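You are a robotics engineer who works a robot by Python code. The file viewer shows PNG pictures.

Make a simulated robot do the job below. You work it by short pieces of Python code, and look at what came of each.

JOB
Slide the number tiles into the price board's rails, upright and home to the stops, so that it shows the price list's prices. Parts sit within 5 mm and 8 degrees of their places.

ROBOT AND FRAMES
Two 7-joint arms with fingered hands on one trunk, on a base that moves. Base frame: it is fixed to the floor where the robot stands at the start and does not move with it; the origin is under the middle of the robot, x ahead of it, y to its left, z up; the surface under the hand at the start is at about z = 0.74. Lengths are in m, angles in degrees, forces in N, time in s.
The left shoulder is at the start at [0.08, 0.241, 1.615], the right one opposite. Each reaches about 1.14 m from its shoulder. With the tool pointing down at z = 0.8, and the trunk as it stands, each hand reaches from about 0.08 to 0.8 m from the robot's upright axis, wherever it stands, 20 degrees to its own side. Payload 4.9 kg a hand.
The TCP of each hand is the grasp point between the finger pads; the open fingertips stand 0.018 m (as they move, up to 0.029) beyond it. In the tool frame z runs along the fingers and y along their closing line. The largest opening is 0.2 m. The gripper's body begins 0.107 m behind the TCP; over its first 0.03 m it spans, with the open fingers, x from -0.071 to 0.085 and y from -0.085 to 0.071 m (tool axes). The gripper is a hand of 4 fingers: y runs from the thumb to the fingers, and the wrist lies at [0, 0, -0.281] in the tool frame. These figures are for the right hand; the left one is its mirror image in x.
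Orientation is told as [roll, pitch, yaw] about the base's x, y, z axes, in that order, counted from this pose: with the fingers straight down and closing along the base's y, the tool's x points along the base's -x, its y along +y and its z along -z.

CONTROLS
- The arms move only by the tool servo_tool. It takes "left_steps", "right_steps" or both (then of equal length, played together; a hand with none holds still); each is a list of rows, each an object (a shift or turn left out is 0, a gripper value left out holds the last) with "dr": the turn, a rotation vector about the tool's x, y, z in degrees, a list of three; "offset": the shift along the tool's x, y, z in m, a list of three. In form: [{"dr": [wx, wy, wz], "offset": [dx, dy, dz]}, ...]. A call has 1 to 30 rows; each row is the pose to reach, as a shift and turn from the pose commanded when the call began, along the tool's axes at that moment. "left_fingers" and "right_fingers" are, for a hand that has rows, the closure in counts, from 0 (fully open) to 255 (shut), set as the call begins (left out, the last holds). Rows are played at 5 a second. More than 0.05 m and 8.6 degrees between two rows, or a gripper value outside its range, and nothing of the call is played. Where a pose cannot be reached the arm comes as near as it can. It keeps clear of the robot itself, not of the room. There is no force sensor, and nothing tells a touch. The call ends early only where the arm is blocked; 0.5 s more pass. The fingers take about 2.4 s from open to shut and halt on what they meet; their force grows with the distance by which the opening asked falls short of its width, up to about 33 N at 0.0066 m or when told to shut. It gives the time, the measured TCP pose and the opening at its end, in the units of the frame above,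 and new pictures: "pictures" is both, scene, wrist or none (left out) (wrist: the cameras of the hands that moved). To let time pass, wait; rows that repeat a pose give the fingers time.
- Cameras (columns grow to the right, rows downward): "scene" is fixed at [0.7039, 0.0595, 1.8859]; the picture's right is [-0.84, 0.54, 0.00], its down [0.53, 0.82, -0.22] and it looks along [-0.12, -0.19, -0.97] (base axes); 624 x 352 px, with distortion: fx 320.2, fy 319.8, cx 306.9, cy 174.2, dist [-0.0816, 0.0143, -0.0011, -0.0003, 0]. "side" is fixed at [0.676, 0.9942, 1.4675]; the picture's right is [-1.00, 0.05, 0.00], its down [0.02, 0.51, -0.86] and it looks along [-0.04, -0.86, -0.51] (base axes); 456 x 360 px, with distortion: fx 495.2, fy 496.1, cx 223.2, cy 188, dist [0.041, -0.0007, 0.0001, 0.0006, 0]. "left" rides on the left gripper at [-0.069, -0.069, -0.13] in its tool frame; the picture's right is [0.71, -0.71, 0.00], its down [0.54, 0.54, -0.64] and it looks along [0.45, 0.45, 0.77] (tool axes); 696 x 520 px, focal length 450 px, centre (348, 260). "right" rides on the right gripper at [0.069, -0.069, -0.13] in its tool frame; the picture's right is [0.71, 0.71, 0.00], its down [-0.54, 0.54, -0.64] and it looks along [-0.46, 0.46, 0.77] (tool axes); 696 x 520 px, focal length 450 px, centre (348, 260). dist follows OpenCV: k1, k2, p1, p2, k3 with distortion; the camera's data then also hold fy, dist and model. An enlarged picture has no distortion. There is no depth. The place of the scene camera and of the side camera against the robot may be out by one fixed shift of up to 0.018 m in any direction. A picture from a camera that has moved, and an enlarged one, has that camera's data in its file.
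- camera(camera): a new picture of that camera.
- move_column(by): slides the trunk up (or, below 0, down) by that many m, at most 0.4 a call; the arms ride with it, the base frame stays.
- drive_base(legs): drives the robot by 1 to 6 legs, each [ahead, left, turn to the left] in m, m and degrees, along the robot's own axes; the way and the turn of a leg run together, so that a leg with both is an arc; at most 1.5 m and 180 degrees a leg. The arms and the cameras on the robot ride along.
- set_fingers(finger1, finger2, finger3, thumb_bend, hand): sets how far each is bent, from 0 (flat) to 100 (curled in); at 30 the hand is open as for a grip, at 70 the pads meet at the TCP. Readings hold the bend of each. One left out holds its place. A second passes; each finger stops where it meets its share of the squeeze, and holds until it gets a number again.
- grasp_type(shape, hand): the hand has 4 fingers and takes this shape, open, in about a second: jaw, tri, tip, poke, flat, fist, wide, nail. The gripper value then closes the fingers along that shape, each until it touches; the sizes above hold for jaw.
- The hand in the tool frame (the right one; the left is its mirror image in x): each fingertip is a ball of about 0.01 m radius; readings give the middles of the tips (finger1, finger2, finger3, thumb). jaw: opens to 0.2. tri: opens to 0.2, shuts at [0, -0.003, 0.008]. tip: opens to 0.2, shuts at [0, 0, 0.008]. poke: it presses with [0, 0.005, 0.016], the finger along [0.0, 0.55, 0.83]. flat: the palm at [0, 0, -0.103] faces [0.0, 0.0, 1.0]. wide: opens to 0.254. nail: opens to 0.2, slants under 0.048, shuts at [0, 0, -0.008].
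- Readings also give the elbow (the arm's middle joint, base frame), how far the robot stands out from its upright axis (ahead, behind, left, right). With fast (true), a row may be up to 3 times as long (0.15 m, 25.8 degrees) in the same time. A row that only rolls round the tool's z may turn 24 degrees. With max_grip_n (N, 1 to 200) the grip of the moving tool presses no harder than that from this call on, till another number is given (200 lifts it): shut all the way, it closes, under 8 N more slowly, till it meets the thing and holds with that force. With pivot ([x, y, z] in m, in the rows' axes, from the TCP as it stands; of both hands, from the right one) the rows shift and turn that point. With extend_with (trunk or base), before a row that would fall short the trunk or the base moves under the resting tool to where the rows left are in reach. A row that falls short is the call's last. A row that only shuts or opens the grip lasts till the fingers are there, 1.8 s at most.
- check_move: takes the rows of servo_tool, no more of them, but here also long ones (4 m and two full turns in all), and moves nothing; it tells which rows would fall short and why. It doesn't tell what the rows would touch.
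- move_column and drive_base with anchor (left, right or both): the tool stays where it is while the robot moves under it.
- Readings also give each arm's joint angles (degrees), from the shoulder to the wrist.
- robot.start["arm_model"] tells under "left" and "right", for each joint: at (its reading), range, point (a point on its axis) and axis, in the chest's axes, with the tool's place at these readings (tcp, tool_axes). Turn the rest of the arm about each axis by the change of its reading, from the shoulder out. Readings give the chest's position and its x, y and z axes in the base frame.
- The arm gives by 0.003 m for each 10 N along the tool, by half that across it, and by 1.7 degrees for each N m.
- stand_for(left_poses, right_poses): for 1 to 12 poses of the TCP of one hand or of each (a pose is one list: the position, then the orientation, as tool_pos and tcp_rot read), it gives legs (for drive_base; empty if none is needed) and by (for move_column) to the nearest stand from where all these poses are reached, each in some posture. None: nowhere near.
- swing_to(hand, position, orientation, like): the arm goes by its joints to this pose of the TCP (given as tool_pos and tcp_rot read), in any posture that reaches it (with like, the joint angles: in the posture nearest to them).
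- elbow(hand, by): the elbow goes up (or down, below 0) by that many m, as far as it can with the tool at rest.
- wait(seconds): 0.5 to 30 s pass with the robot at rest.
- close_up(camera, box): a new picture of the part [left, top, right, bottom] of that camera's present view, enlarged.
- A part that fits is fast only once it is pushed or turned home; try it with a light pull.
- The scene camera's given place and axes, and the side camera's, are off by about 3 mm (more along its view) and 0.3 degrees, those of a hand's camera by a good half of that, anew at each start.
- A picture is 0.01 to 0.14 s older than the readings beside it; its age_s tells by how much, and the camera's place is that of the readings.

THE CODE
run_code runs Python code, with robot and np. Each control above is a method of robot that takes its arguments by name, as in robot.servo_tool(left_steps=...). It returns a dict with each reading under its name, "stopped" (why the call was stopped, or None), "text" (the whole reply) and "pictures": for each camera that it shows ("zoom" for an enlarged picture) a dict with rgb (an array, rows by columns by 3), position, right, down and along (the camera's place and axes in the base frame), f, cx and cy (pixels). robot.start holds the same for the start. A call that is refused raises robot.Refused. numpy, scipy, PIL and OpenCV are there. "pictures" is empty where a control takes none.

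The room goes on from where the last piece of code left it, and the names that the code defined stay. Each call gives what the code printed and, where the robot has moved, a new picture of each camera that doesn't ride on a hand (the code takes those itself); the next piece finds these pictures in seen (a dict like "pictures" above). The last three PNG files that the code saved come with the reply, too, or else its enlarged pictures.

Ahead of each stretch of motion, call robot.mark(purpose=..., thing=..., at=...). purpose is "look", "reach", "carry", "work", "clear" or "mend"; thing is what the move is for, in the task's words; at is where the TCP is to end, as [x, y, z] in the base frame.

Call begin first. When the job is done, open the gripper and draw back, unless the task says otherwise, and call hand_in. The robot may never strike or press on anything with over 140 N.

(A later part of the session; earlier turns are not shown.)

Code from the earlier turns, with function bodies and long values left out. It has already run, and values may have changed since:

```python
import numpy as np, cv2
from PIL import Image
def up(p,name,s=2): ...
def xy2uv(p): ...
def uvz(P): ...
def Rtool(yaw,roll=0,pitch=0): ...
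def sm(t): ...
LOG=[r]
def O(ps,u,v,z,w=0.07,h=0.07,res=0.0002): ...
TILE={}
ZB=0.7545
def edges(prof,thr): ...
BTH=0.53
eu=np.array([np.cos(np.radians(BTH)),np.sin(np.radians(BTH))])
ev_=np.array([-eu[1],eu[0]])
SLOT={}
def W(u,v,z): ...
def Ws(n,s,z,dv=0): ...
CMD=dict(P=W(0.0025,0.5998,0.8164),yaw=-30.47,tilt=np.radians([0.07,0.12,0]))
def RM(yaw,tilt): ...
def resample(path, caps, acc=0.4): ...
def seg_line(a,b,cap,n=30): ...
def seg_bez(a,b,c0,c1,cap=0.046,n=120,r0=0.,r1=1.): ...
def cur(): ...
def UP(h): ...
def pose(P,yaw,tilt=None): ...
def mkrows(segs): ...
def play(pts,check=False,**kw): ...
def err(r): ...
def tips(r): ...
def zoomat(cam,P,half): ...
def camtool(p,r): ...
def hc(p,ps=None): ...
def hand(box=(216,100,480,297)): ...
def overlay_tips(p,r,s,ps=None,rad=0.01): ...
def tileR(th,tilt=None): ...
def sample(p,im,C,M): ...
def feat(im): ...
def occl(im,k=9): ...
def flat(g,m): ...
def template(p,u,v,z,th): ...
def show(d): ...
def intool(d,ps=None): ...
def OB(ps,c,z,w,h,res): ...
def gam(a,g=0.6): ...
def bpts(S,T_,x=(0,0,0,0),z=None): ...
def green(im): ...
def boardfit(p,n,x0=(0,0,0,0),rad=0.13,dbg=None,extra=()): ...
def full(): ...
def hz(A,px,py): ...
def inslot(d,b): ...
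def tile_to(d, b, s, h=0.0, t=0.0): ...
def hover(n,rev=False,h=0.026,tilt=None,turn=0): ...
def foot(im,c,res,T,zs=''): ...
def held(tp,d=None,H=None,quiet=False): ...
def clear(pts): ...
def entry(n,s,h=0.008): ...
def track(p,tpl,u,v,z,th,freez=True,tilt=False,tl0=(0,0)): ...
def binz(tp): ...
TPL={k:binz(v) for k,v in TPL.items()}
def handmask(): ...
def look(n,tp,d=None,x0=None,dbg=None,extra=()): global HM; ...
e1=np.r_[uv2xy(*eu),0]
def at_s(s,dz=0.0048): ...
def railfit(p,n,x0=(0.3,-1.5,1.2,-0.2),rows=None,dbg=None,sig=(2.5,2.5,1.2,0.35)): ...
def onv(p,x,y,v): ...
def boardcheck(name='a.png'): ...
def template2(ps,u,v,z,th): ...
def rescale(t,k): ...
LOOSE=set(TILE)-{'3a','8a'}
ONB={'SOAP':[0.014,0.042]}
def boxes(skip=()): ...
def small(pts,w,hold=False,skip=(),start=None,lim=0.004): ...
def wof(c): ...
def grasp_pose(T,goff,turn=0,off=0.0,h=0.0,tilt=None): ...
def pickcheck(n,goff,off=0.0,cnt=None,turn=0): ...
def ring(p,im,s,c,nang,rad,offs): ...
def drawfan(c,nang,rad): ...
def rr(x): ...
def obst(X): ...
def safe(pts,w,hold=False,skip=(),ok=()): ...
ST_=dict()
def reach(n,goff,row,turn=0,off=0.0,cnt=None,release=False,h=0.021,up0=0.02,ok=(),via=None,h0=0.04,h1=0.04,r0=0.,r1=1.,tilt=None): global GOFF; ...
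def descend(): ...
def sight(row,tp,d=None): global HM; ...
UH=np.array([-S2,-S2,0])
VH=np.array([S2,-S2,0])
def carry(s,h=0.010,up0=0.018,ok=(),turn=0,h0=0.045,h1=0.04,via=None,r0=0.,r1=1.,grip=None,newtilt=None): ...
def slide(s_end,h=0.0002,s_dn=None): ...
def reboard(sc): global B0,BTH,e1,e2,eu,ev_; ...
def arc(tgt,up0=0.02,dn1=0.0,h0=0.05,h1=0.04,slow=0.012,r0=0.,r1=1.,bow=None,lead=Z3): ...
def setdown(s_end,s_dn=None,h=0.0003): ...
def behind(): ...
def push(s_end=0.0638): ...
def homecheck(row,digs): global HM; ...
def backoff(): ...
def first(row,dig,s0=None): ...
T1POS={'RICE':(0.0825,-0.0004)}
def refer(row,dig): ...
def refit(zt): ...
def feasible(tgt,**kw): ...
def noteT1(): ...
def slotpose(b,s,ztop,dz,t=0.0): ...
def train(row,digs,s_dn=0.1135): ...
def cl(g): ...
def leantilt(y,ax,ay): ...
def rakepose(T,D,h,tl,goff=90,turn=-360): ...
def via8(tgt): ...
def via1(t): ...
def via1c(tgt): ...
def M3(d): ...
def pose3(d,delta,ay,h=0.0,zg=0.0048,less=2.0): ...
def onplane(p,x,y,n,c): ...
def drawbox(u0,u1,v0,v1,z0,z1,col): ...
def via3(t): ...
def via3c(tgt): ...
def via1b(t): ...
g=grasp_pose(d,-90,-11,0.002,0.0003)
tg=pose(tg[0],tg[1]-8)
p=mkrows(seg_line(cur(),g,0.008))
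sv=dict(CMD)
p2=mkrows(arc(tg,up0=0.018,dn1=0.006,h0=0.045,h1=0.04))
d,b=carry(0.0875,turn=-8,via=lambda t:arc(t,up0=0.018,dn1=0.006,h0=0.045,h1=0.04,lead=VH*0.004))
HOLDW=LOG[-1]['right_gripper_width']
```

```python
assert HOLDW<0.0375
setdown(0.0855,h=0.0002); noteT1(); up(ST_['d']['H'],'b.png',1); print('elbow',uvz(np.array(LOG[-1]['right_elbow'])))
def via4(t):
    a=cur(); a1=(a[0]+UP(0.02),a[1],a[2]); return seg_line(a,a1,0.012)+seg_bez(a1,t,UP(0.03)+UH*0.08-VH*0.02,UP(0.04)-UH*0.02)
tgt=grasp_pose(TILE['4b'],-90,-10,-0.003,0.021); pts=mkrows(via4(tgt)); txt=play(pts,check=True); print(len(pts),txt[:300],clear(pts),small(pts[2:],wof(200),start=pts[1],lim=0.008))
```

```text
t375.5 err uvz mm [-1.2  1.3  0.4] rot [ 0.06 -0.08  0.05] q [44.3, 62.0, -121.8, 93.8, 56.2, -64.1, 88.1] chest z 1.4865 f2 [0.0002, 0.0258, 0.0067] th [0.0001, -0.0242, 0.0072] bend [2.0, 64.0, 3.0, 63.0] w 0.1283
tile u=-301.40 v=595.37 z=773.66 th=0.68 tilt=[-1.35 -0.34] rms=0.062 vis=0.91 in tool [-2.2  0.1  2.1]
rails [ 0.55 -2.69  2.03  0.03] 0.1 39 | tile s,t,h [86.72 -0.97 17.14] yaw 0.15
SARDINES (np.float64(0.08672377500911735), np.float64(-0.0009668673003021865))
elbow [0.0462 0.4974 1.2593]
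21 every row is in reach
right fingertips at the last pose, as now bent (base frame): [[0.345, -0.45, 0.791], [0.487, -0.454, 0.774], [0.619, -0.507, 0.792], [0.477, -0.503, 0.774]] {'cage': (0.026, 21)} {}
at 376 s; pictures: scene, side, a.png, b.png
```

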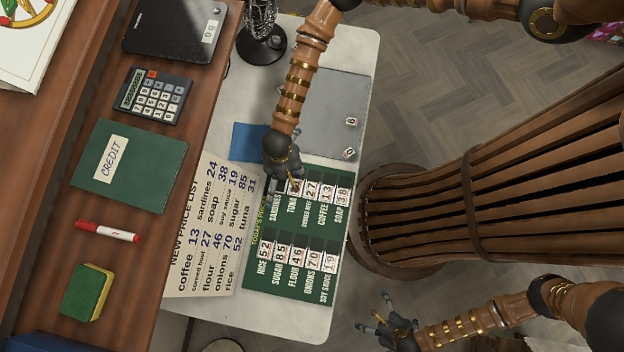

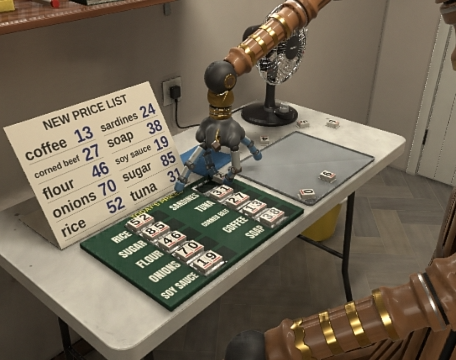

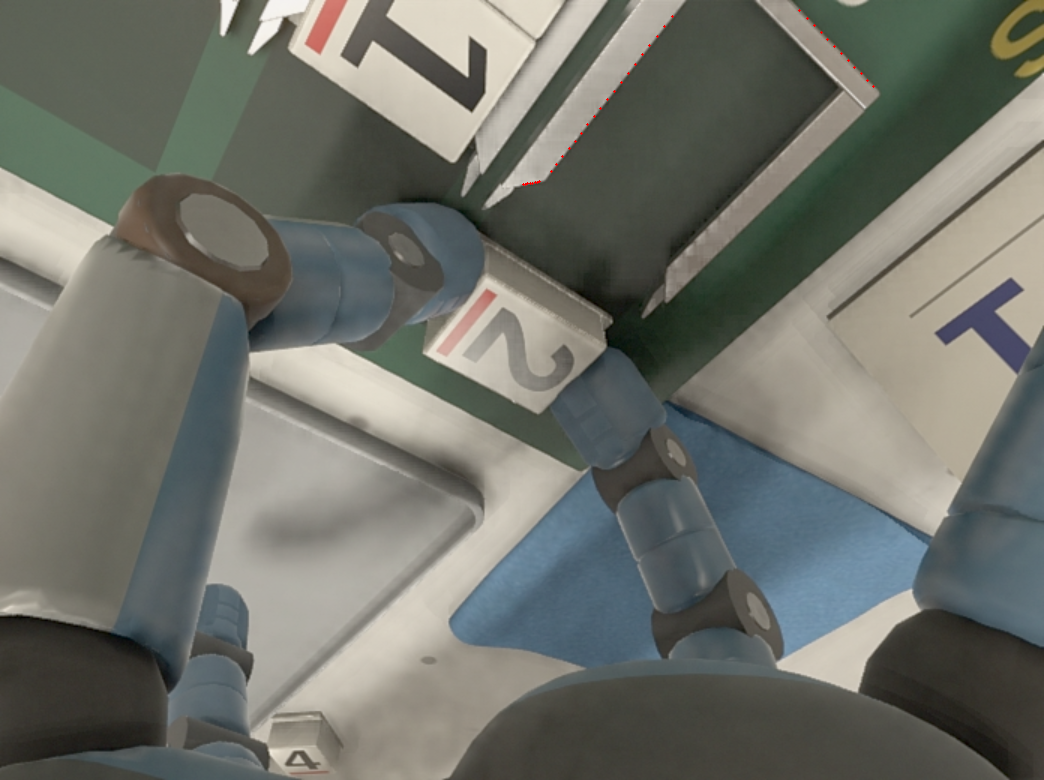

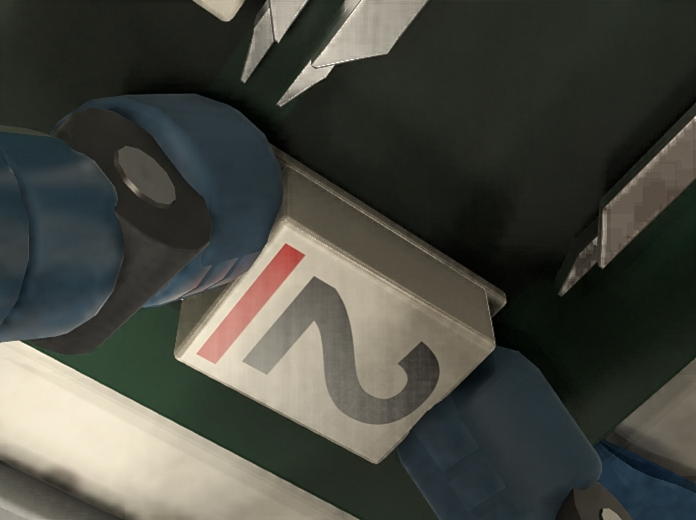

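```python
ST_['dth']=0
d=reach('4b',-90,'SARDINES',turn=-10,off=-0.003,cnt=199,release=True,via=via4); up(d['H'],'b.png',1); print('elbow',uvz(np.array(LOG[-1]['right_elbow']))); assert LOG[-1]['right_fingertips'][1][1]>0.030
F4=full(); Image.fromarray(gam(O([F4],d['u']-0.005,d['v']-0.01,0.751,0.10,0.10,0.00014))).save('a.png')
g=grasp_pose(d,-90,-10,-0.003,0.0003); print(small([g],wof(199),skip=('4b',),start=cur(),lim=0.008))
```

```text
rows 20 big {'cage': (0.026, 20)} small {'SARDINES0': (-0.6, 'f2', 1)}
t381.1 err uvz mm [ 0.3 -0.3  1.5] rot [0.22 0.06 0.01] q [66.5, 73.0, -128.8, 85.5, 72.1, -51.7, -77.3] chest z 1.4846 f2 [0.0001, 0.0314, 0.0077] th [0.0001, -0.0305, 0.0082] bend [0.0, 61.0, 0.0, 61.0] w 0.0433 [0.1467, 0.0001, -0.0127]
tile u=-1.59 v=676.88 z=756.17 th=133.25 tilt=[-0.68  0.13] rms=0.064 vis=0.91 in tool [ 2.1  1.  25.1]
against the map -1.4 0.2 -0.1 0.1
elbow [0.1978 0.4304 1.3319]
{'rimT': (2.3, 'f2b', 1)}
at 381 s; pictures: scene, side, b.png, a.png
```

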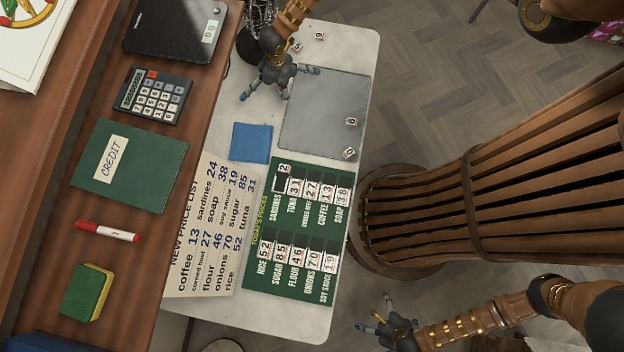

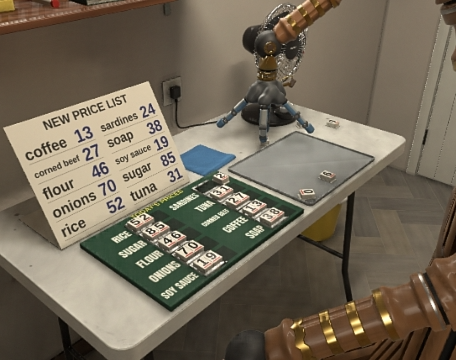

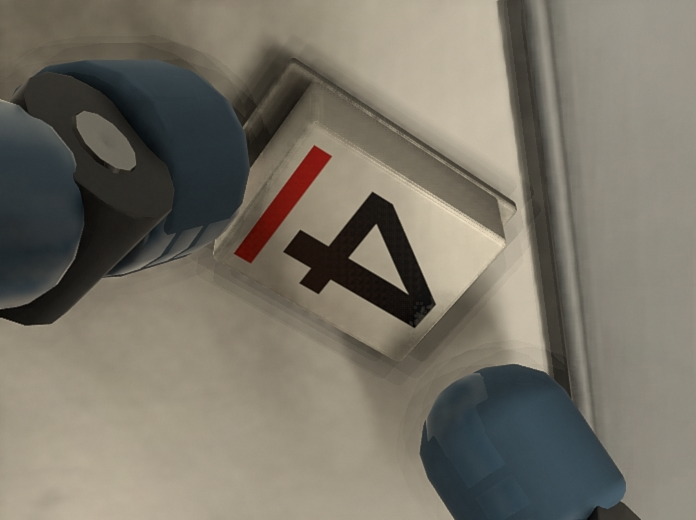

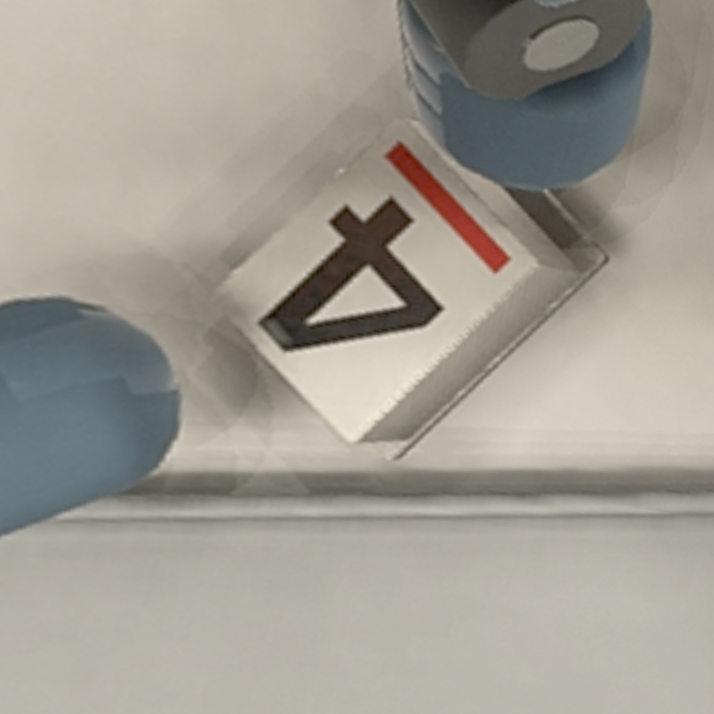

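```python
ST_['off']=-0.0033
descend(); up(ST_['d']['H'],'c.png',1)
def via4c(tgt):
    a=cur(); a1=(a[0]+UP(0.02)+VH*0.002,a[1],a[2]); b1=(tgt[0]+UP(0.006),tgt[1],tgt[2])
    return seg_line(a,a1,0.012)+seg_bez(a1,b1,UP(0.04)-UH*0.03-VH*0.03,UP(0.035)+UH*0.05-VH*0.02)+seg_line(b1,tgt,0.012)
tg=entry('SARDINES',0.1215,0.010); tg=pose(tg[0]+Rtool(tg[1]-7.5)[:,0]*ST_['off'],tg[1]-7.5); pts=mkrows(via4c(tg)); print(len(pts),play(pts,check=True)[:200],clear(pts))
```

```text
t382.4 err uvz mm [ 1.1  0.9 -0.1] rot [ 0.22  0.06 -0.15] q [65.6, 70.9, -129.0, 82.5, 71.6, -50.8, -78.2] chest z 1.4846 f2 [0.0001, 0.0314, 0.0077] th [0.0001, -0.0305, 0.0082] bend [0.0, 61.0, 0.0, 61.0] w 0.0433
tile u=-1.31 v=676.48 z=756.73 th=133.37 tilt=[-0.59 -0.04] rms=0.064 vis=0.91 in tool [ 3.8 -0.   3.8]
21 every row is in reach
right fingertips at the last pose, as now bent (base frame): [[0.725, -0.148, 0.798], [0.629, -0.262, 0.777], [0.495, -0.328, 0.798], [0.591, -0.214, 0.777]] {'cage': (0.027, 2)}
at 382 s; pictures: scene, side, c.png
```

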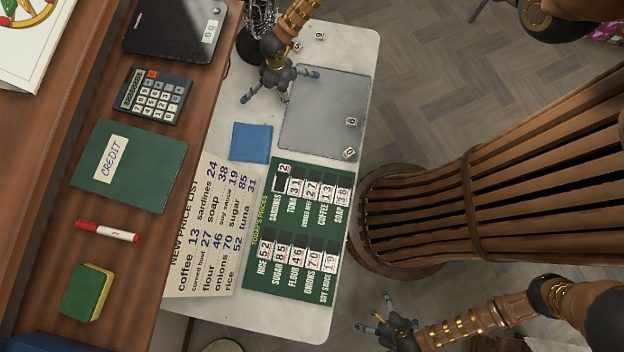

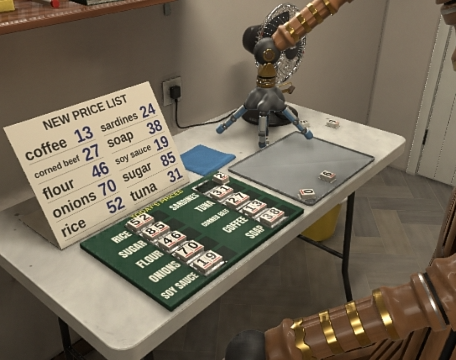

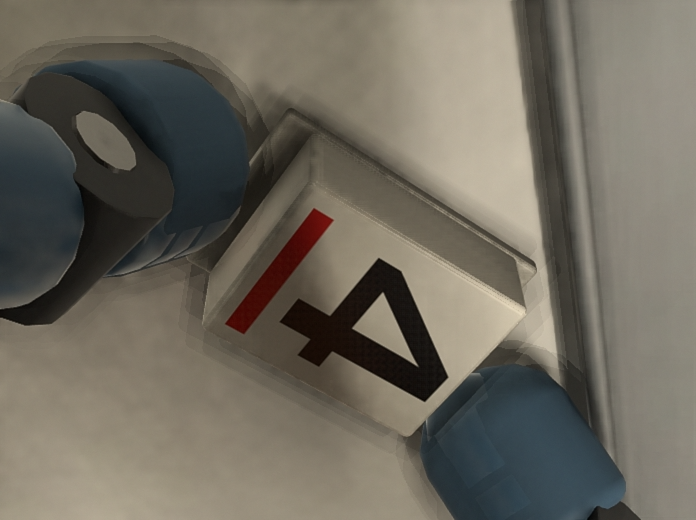

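```python
ST_['dth']=-7.5; ST_['off']=-0.0037
d,b=carry(0.1215,turn=-7.5,via=via4c); up(d['H'],'b.png',1); HOLDW=LOG[-1]['right_gripper_width']; print('elbow',uvz(np.array(LOG[-1]['right_elbow'])),'hold width',HOLDW)
refer('SARDINES','2')
```

```text
rows 22 big {'cage': (0.027, 3)} small {} {}
t387.7 err uvz mm [-0.9  0.1  0.7] rot [ 0.  0. -0.] q [62.8, 40.9, -106.7, 96.9, 39.0, -84.4, 65.9] chest z 1.4852 f2 [0.0001, 0.0249, 0.0066] th [-0.0001, -0.0246, 0.0067] bend [26.0, 64.0, 26.0, 63.0] w 0.035
[[0.1389, -0.0004, -0.009], [0.0001, 0.0249, 0.0066], [-0.1389, -0.0006, -0.0091], [-0.0001, -0.0246, 0.0067]]
tile u=-266.30 v=599.19 z=782.68 th=0.56 tilt=[-1.64 -0.88] rms=0.064 vis=0.91 in tool [ 4.  -0.8  2.2]
numpy/_core/fromnumeric.py:3860: RuntimeWarning: Mean of empty slice.
  return _methods._mean(a, axis=axis, dtype=dtype,
numpy/_core/_methods.py:144: RuntimeWarning: invalid value encountered in scalar divide
  ret = ret.dtype.type(ret / rcount)
rails [ 0.83 -2.38  2.38  0.09] nan 0 | tile s,t,h [121.58   2.17  25.8 ] yaw -0.02
elbow [0.0723 0.3625 1.1405] hold width 0.035
first tile 2 s,t,h [86.38 -0.26 14.68] yaw -1.9 rms 0.042 vis 0.91
board from first tile [ 0.48 -1.66  0.66  0.  ] held tile [121.91   1.52  27.52]
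at 389 s; pictures: scene, side, a.png, b.png, c.png
```

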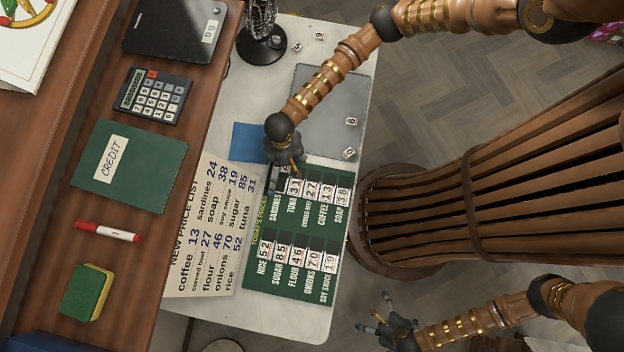

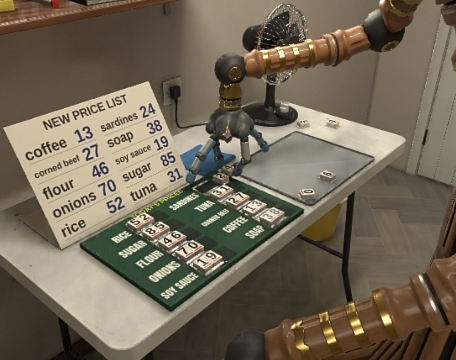

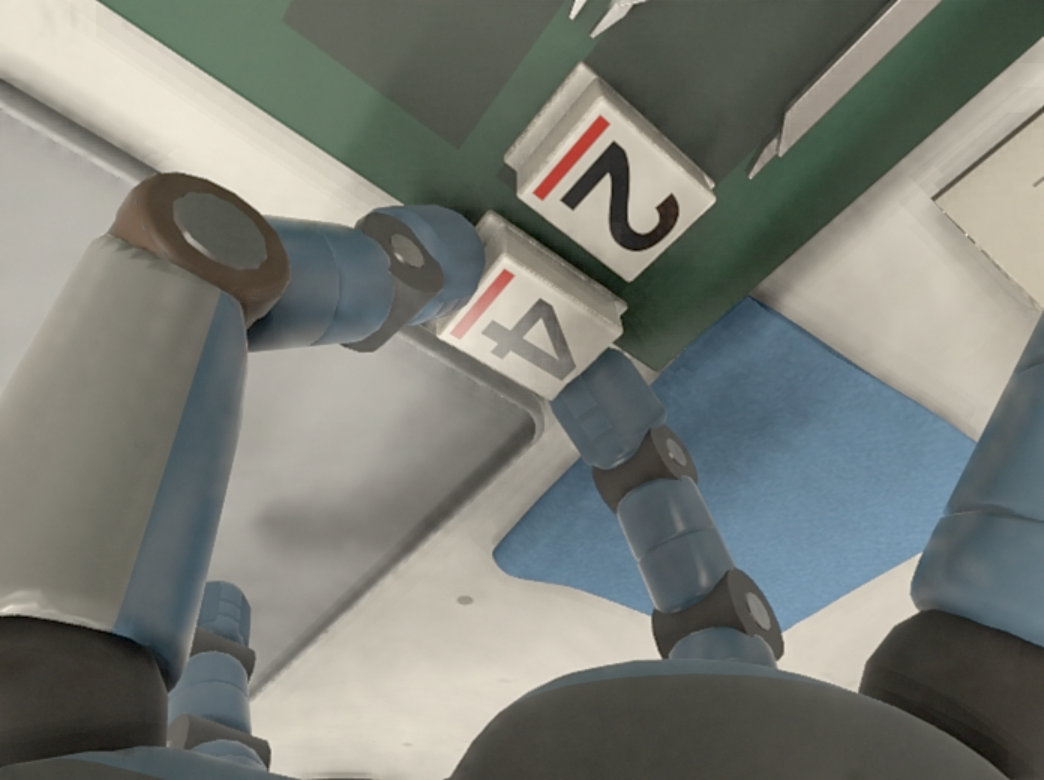

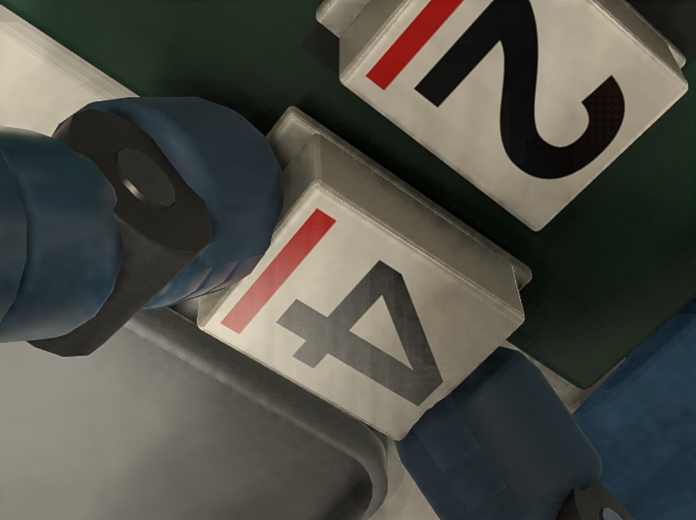

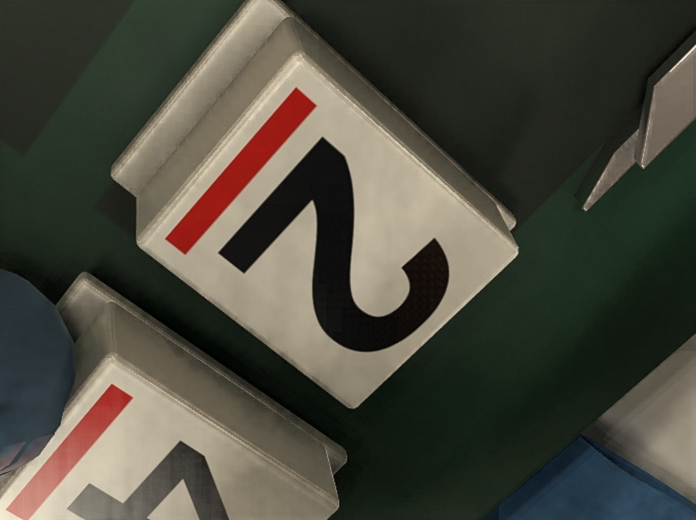

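```python
b=ST_['b']; F_=b['F']
for dz in (0.0,0.003,0.006):
    A=[onplane(F_,x/1.5,y/1.5,np.array([0,0,1.]),b['z']+dz) for x,y in((593,36),(751,177))]
    S_=[((xy2uv(P)-b['o'])@b['e1'],(xy2uv(P)-b['o'])@b['e2']) for P in A]; print(dz,(np.array(S_)*1000).round(1).tolist(),'middle t',round((S_[0][1]+S_[1][1])*500,2))
```

```text
0.0 [[66.9, -23.9], [66.9, 27.6]] middle t 1.85
0.003 [[66.5, -24.6], [66.5, 26.1]] middle t 0.75
0.006 [[66.2, -25.2], [66.2, 24.5]] middle t -0.36
at 389 s; pictures: none, as the robot has not moved
```

```python
assert HOLDW<0.0375
T1POS['SARDINES']=(0.0868,-0.0015); refer('SARDINES','2')
ONB['SARDINES']=[0.0535]; ST_[('x',-90)]=(0.6,-1.6,1.3,0); setdown(0.0815,s_dn=0.1185,h=0.0007); up(ST_['d']['H'],'b.png',1)
q,a,d1=first('SARDINES','2')
```

```text
first tile 2 s,t,h [86.72 -0.97 16.4 ] yaw -1.8 rms 0.042 vis 0.91
board from first tile [ 0.4  -1.13  0.66  0.  ] held tile [121.99   0.99  27.52]
t390.4 err uvz mm [-0.8 -0.8  0. ] rot [-0.08 -0.06  0.16] q [56.6, 39.2, -104.0, 93.6, 37.9, -84.0, 68.1] chest z 1.4856 f2 [0.0001, 0.0249, 0.0066] th [-0.0001, -0.0246, 0.0067] bend [1.0, 64.0, 5.0, 63.0] w 0.1282
tile u=-306.61 v=597.98 z=771.97 th=0.47 tilt=[-1.53 -0.85] rms=0.066 vis=0.91 in tool [ 3.9 -0.6  2.5]
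rails [ 0.49 -1.18  0.99 -0.02] 0.03 24 | tile s,t,h [81.59  0.18 16.48] yaw -0.02
first tile 2 s,t,h [53.36  0.07 16.1 ] yaw -0.2 rms 0.043 vis 0.91
at 390 s; pictures: scene, side, a.png, b.png, c.png
```

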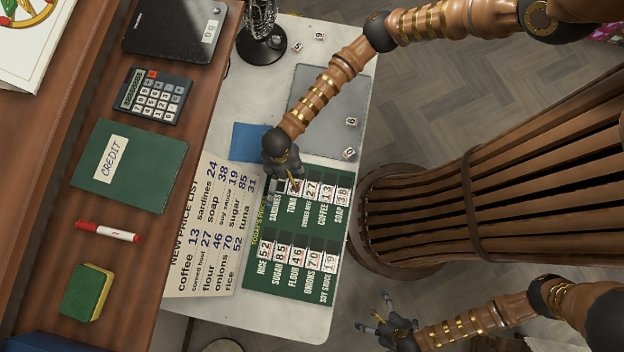

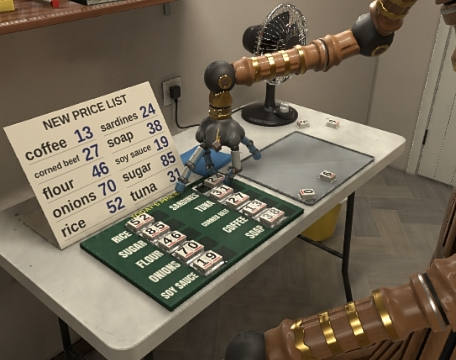

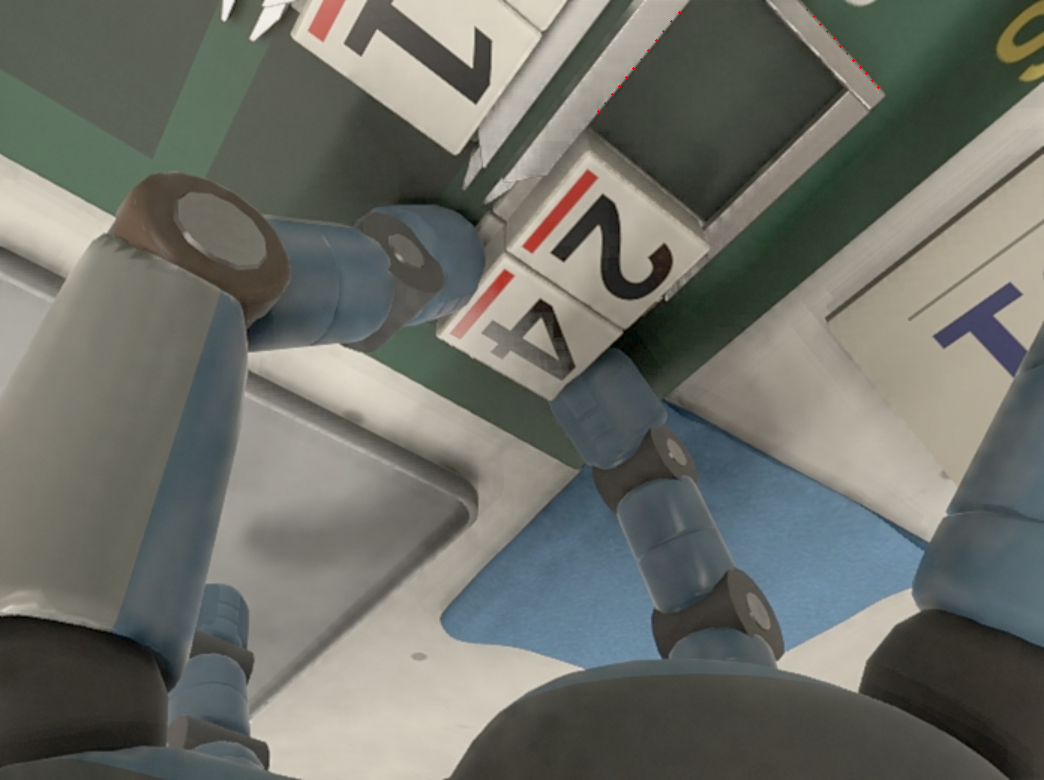

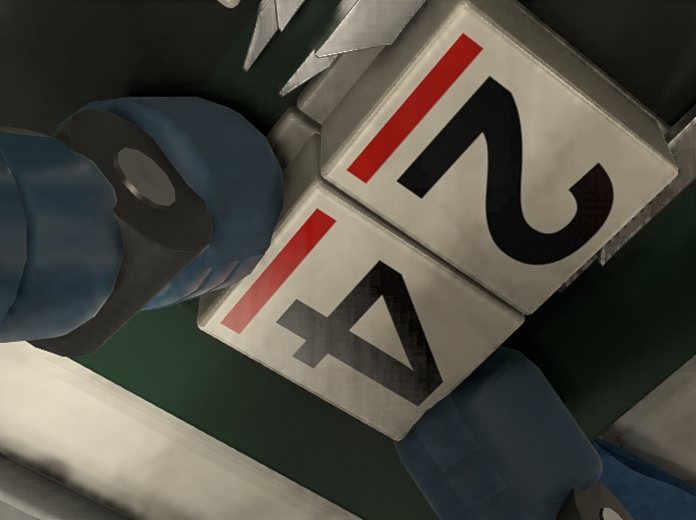

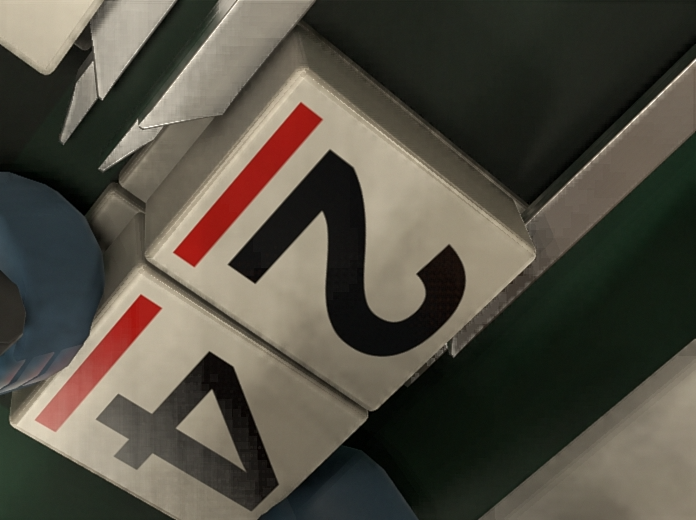

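```python
refit(d1['z']); ST_['dth']=0; ST_['off']=0.0
d,b=behind(); assert LOG[-1]['right_fingertips'][1][1]>0.030; up(d['H'],'b.png',1); refit(d['z'])
push(); homecheck('SARDINES','24')
```

```text
refit [ 0.47 -1.08  0.69 -0.  ] 0.02 24 tile [8.161e+01 8.000e-02 1.678e+01] -0.03
t392.5 err uvz mm [ 0.6 -0.2 -1.1] rot [-0.07 -0.21  0.1 ] q [60.3, 41.6, -107.5, 95.3, 39.5, -82.3, 60.3] chest z 1.4856 f2 [-0.0004, 0.0314, 0.0077] th [0.0001, -0.034, 0.0087] bend [0.0, 61.0, 0.0, 61.0] w 0.0455
tile u=-306.96 v=598.00 z=772.71 th=0.20 tilt=[-0.78 -0.  ] rms=0.056 vis=0.91 in tool [31.4  0.1  3.5]
rails [-0.09 -0.83  1.07 -0.01] 0.06 7 | tile s,t,h [81.81 -0.15 17.14] yaw -0.3
refit [ 0.16 -1.09  1.81 -0.  ] 0.08 7 tile [81.57  0.12 16.4 ] -0.31
t395.8 err uvz mm [ 0.4 -0.   0.9] rot [-0.14 -0.   -0.  ] q [52.4, 40.3, -103.1, 92.6, 39.2, -83.6, 63.4] chest z 1.4847 [[0.1462, -0.0005, -0.0129], [-0.0006, 0.0121, 0.0086], [-0.1466, 0.0002, -0.0131], [0.0001, -0.0133, 0.0077]]
rails [-0.7  -1.1   1.81  0.14] 0.27 23
2 s,t,h [14.42 -0.63 16.24] yaw -0.2 rms 0.043
4 s,t,h [42.51 -0.12 15.82] yaw -0.1 rms 0.062
at 396 s; pictures: scene, side, b.png, a.png
```

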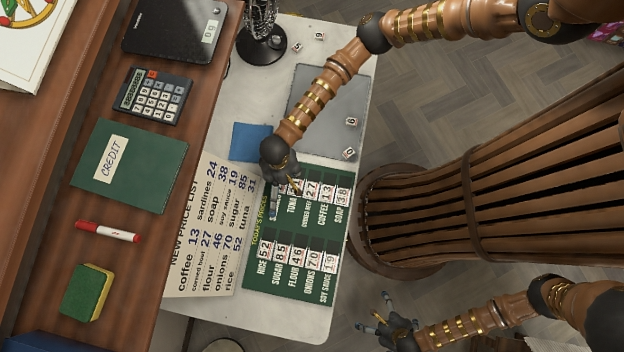

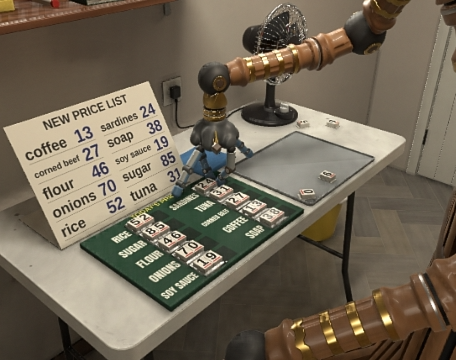

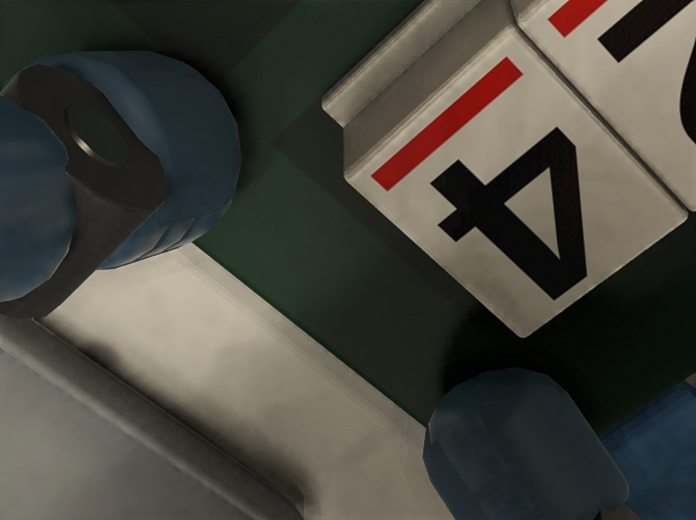

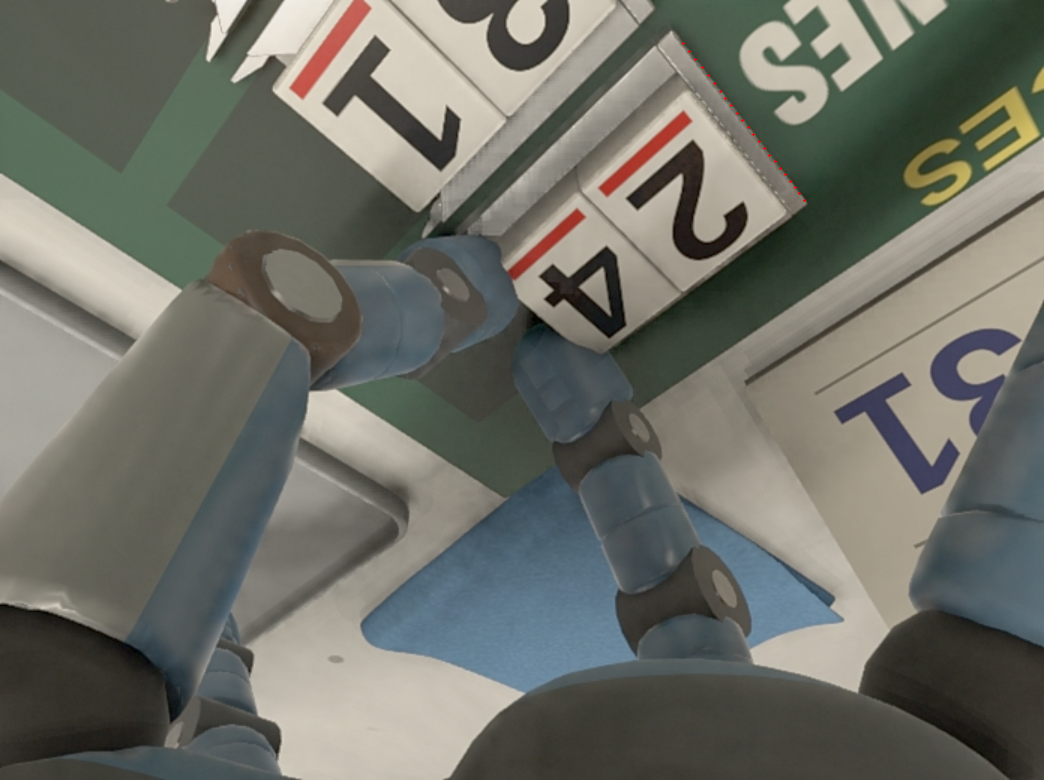

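```python
a=cur(); back=pose(a[0]+e1*0.008+UP(0.024),a[1]); end=pose(W(-0.02,0.44,0.95),a[1])
robot.mark(purpose='clear',thing='the price board',at=list(end[0]))
r=play(mkrows(seg_bez(a,back,e1*0.004,UP(-0.006),cap=0.014)))
pts=mkrows(seg_bez(cur(),end,UP(0.06)+UH*0.04-VH*0.03,-UH*0.06+VH*0.03)); txt=play(pts,check=True); print(len(pts),clear(pts),txt[:200]); assert 'fall short' not in txt
r=play(pts,right_fingers=0); print(err(r),tips(r))
sc=boardcheck('a.png')
up(zoomat('side',W(-0.52,0.62,0.80),140),'b.png',2)
```

```text
11 {} every row is in reach
right fingertips at the last pose, as now bent (base frame): [[0.427, -0.193, 0.963], [0.334, -0.306, 0.942], [0.223, -0.401, 0.963], [0.315, -0.287, 0.942]]
t400.1 err uvz mm [-0.4  0.5 -0.3] rot [ 0.   -0.28 -0.  ] q [101.5, 72.7, -126.1, 136.3, 51.4, -79.9, 58.1] chest z 1.4862 f2 [-0.0002, 0.1104, 0.0087] th [0.0009, -0.1105, 0.0079] bend [0.0, 30.0, 0.0, 31.0] w 0.1991
at 400 s; pictures: scene, side, a.png, b.png
```

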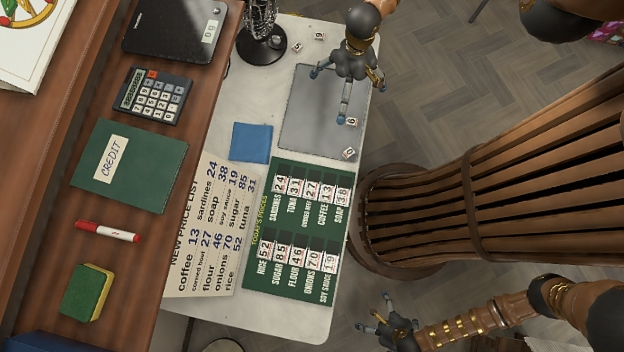

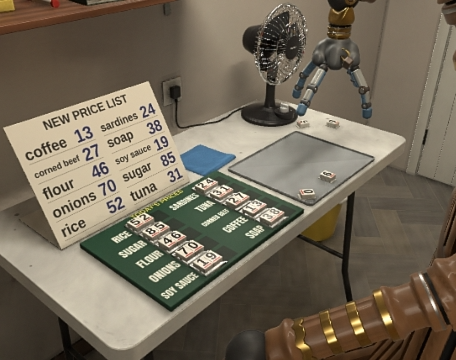

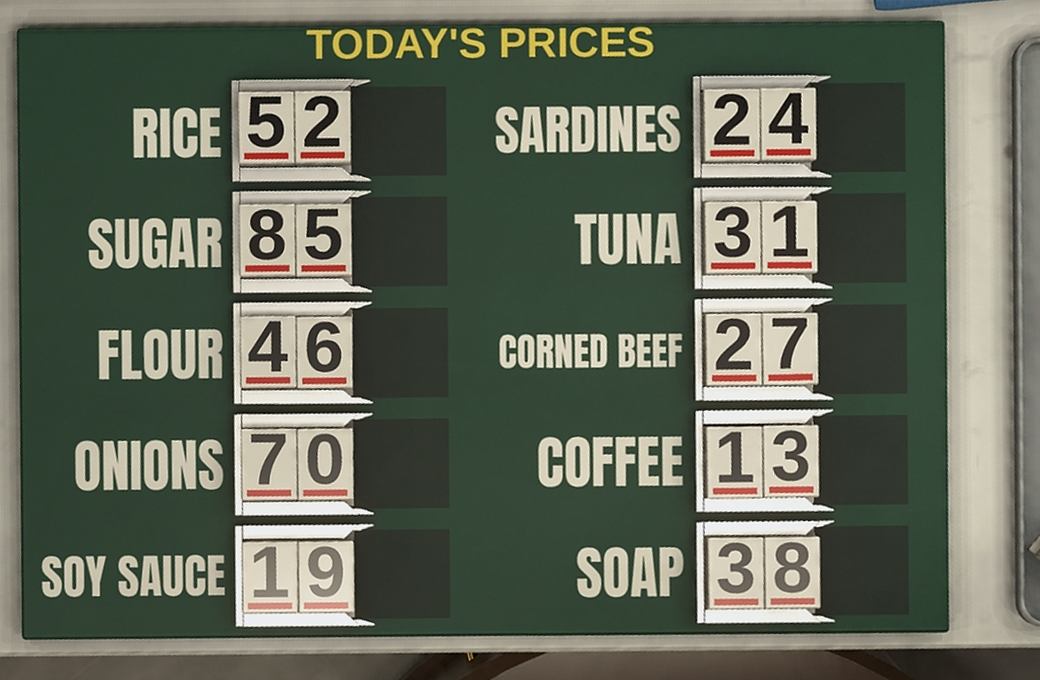

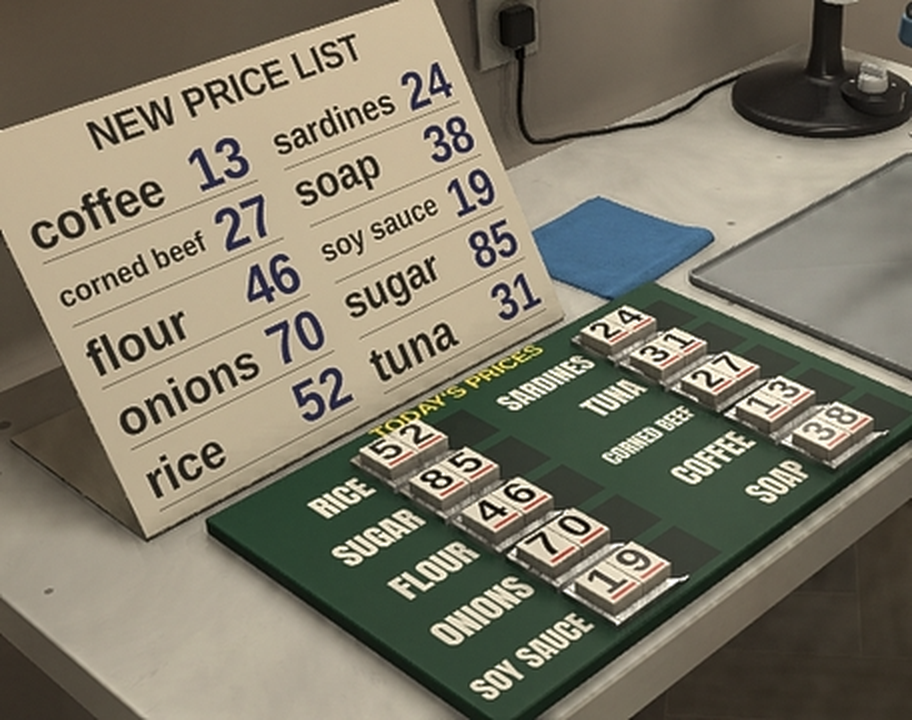

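```python
reboard(sc)
PR={'RICE':'52','SUGAR':'85','FLOUR':'46','ONIONS':'70','SOY SAUCE':'19','SARDINES':'24','TUNA':'31','CORNED BEEF':'27','COFFEE':'13','SOAP':'38'}
for row,dg in PR.items():
    p=zoomat('scene',Ws(row,0.028,ZB+0.0163),52); o=[]
    for s,k in zip((0.014,0.042),dg):
        q=SLOT[row]+eu*s; d=track(p,TPL[k],q[0],q[1],ZB+0.0163,BTH,freez=False); e=np.array([d['u'],d['v']])-q
        o.append(f"{k}: along {e@eu*1000:+.1f} across {e@ev_*1000:+.1f} mm, turn {d['th']-BTH:+.1f} (rms {d['rms']:.2f})")
    print(row.ljust(12),' | '.join(o))
for n in sorted(LOOSE):
    T=TILE[n]; p=zoomat('scene',W(T['u'],T['v'],T['z']),52); d=track(p,TPL[n[0]],T['u'],T['v'],T['z'],T['th'],freez=False)
    print('spare',n,round((d['u']-T['u'])*1000,1),round((d['v']-T['v'])*1000,1),round(d['th']-T['th'],1),round(d['rms'],2))
a0=np.asarray(robot.start['pictures']['scene']['rgb']); a1=np.asarray(robot.camera(camera='scene')['pictures']['scene']['rgb'])
Image.fromarray(cv2.resize(np.concatenate([a0[:,:420],a1[:,:420]],1),None,fx=1.6,fy=1.6,interpolation=cv2.INTER_CUBIC)).save('a.png')
```

```text
board moved [-0.01 -0.05] mm -0.009 deg; patches 10
RICE         5: along +0.3 across +0.4 mm, turn -0.2 (rms 0.16) | 2: along +0.5 across +0.5 mm, turn -0.1 (rms 0.17)
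SUGAR        8: along +0.4 across +0.1 mm, turn +0.0 (rms 0.17) | 5: along +0.5 across +0.1 mm, turn -0.0 (rms 0.16)
FLOUR        4: along +0.2 across +0.6 mm, turn -0.2 (rms 0.17) | 6: along +0.5 across +0.1 mm, turn -0.3 (rms 0.17)
ONIONS       7: along +0.4 across +0.4 mm, turn -0.3 (rms 0.16) | 0: along +0.4 across +0.3 mm, turn -0.0 (rms 0.17)
SOY SAUCE    1: along +0.4 across +0.3 mm, turn -0.2 (rms 0.16) | 9: along +0.5 across +0.2 mm, turn -0.0 (rms 0.17)
SARDINES     2: along +0.7 across -0.5 mm, turn -0.1 (rms 0.17) | 4: along +0.6 across -0.1 mm, turn -0.1 (rms 0.18)
TUNA         3: along +0.4 across -0.8 mm, turn +0.1 (rms 0.17) | 1: along +0.6 across -0.5 mm, turn -0.1 (rms 0.17)
CORNED BEEF  2: along +0.4 across -0.5 mm, turn -0.1 (rms 0.17) | 7: along +0.6 across -0.4 mm, turn -0.2 (rms 0.17)
COFFEE       1: along +0.4 across -0.6 mm, turn -0.1 (rms 0.17) | 3: along +0.5 across -0.3 mm, turn +0.1 (rms 0.17)
SOAP         3: along +0.4 across +0.1 mm, turn +0.1 (rms 0.17) | 8: along +0.7 across +0.1 mm, turn -0.0 (rms 0.18)
spare 0b -0.0 0.1 0.1 0.18
spare 5c 0.1 -0.2 -1.4 0.19
spare 6a 0.1 0.1 -0.1 0.19
spare 9b -4.6 0.4 -2.2 0.2
at 400 s; pictures: a.png
```

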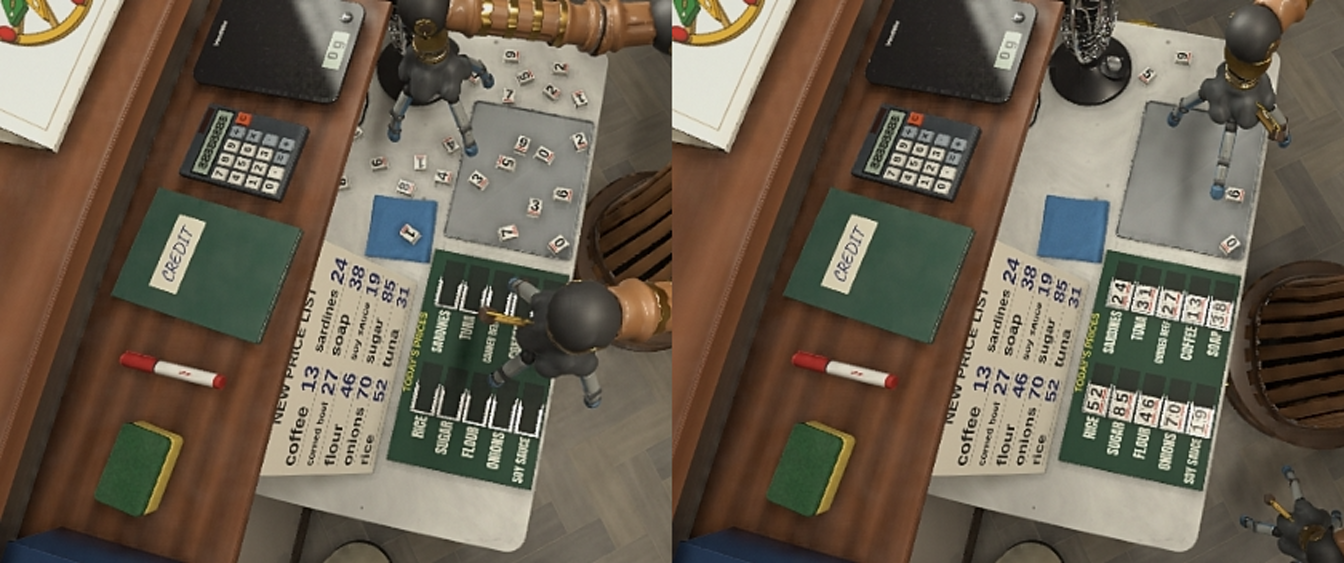

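Request:
hand_in()

```text
Handed in.
```

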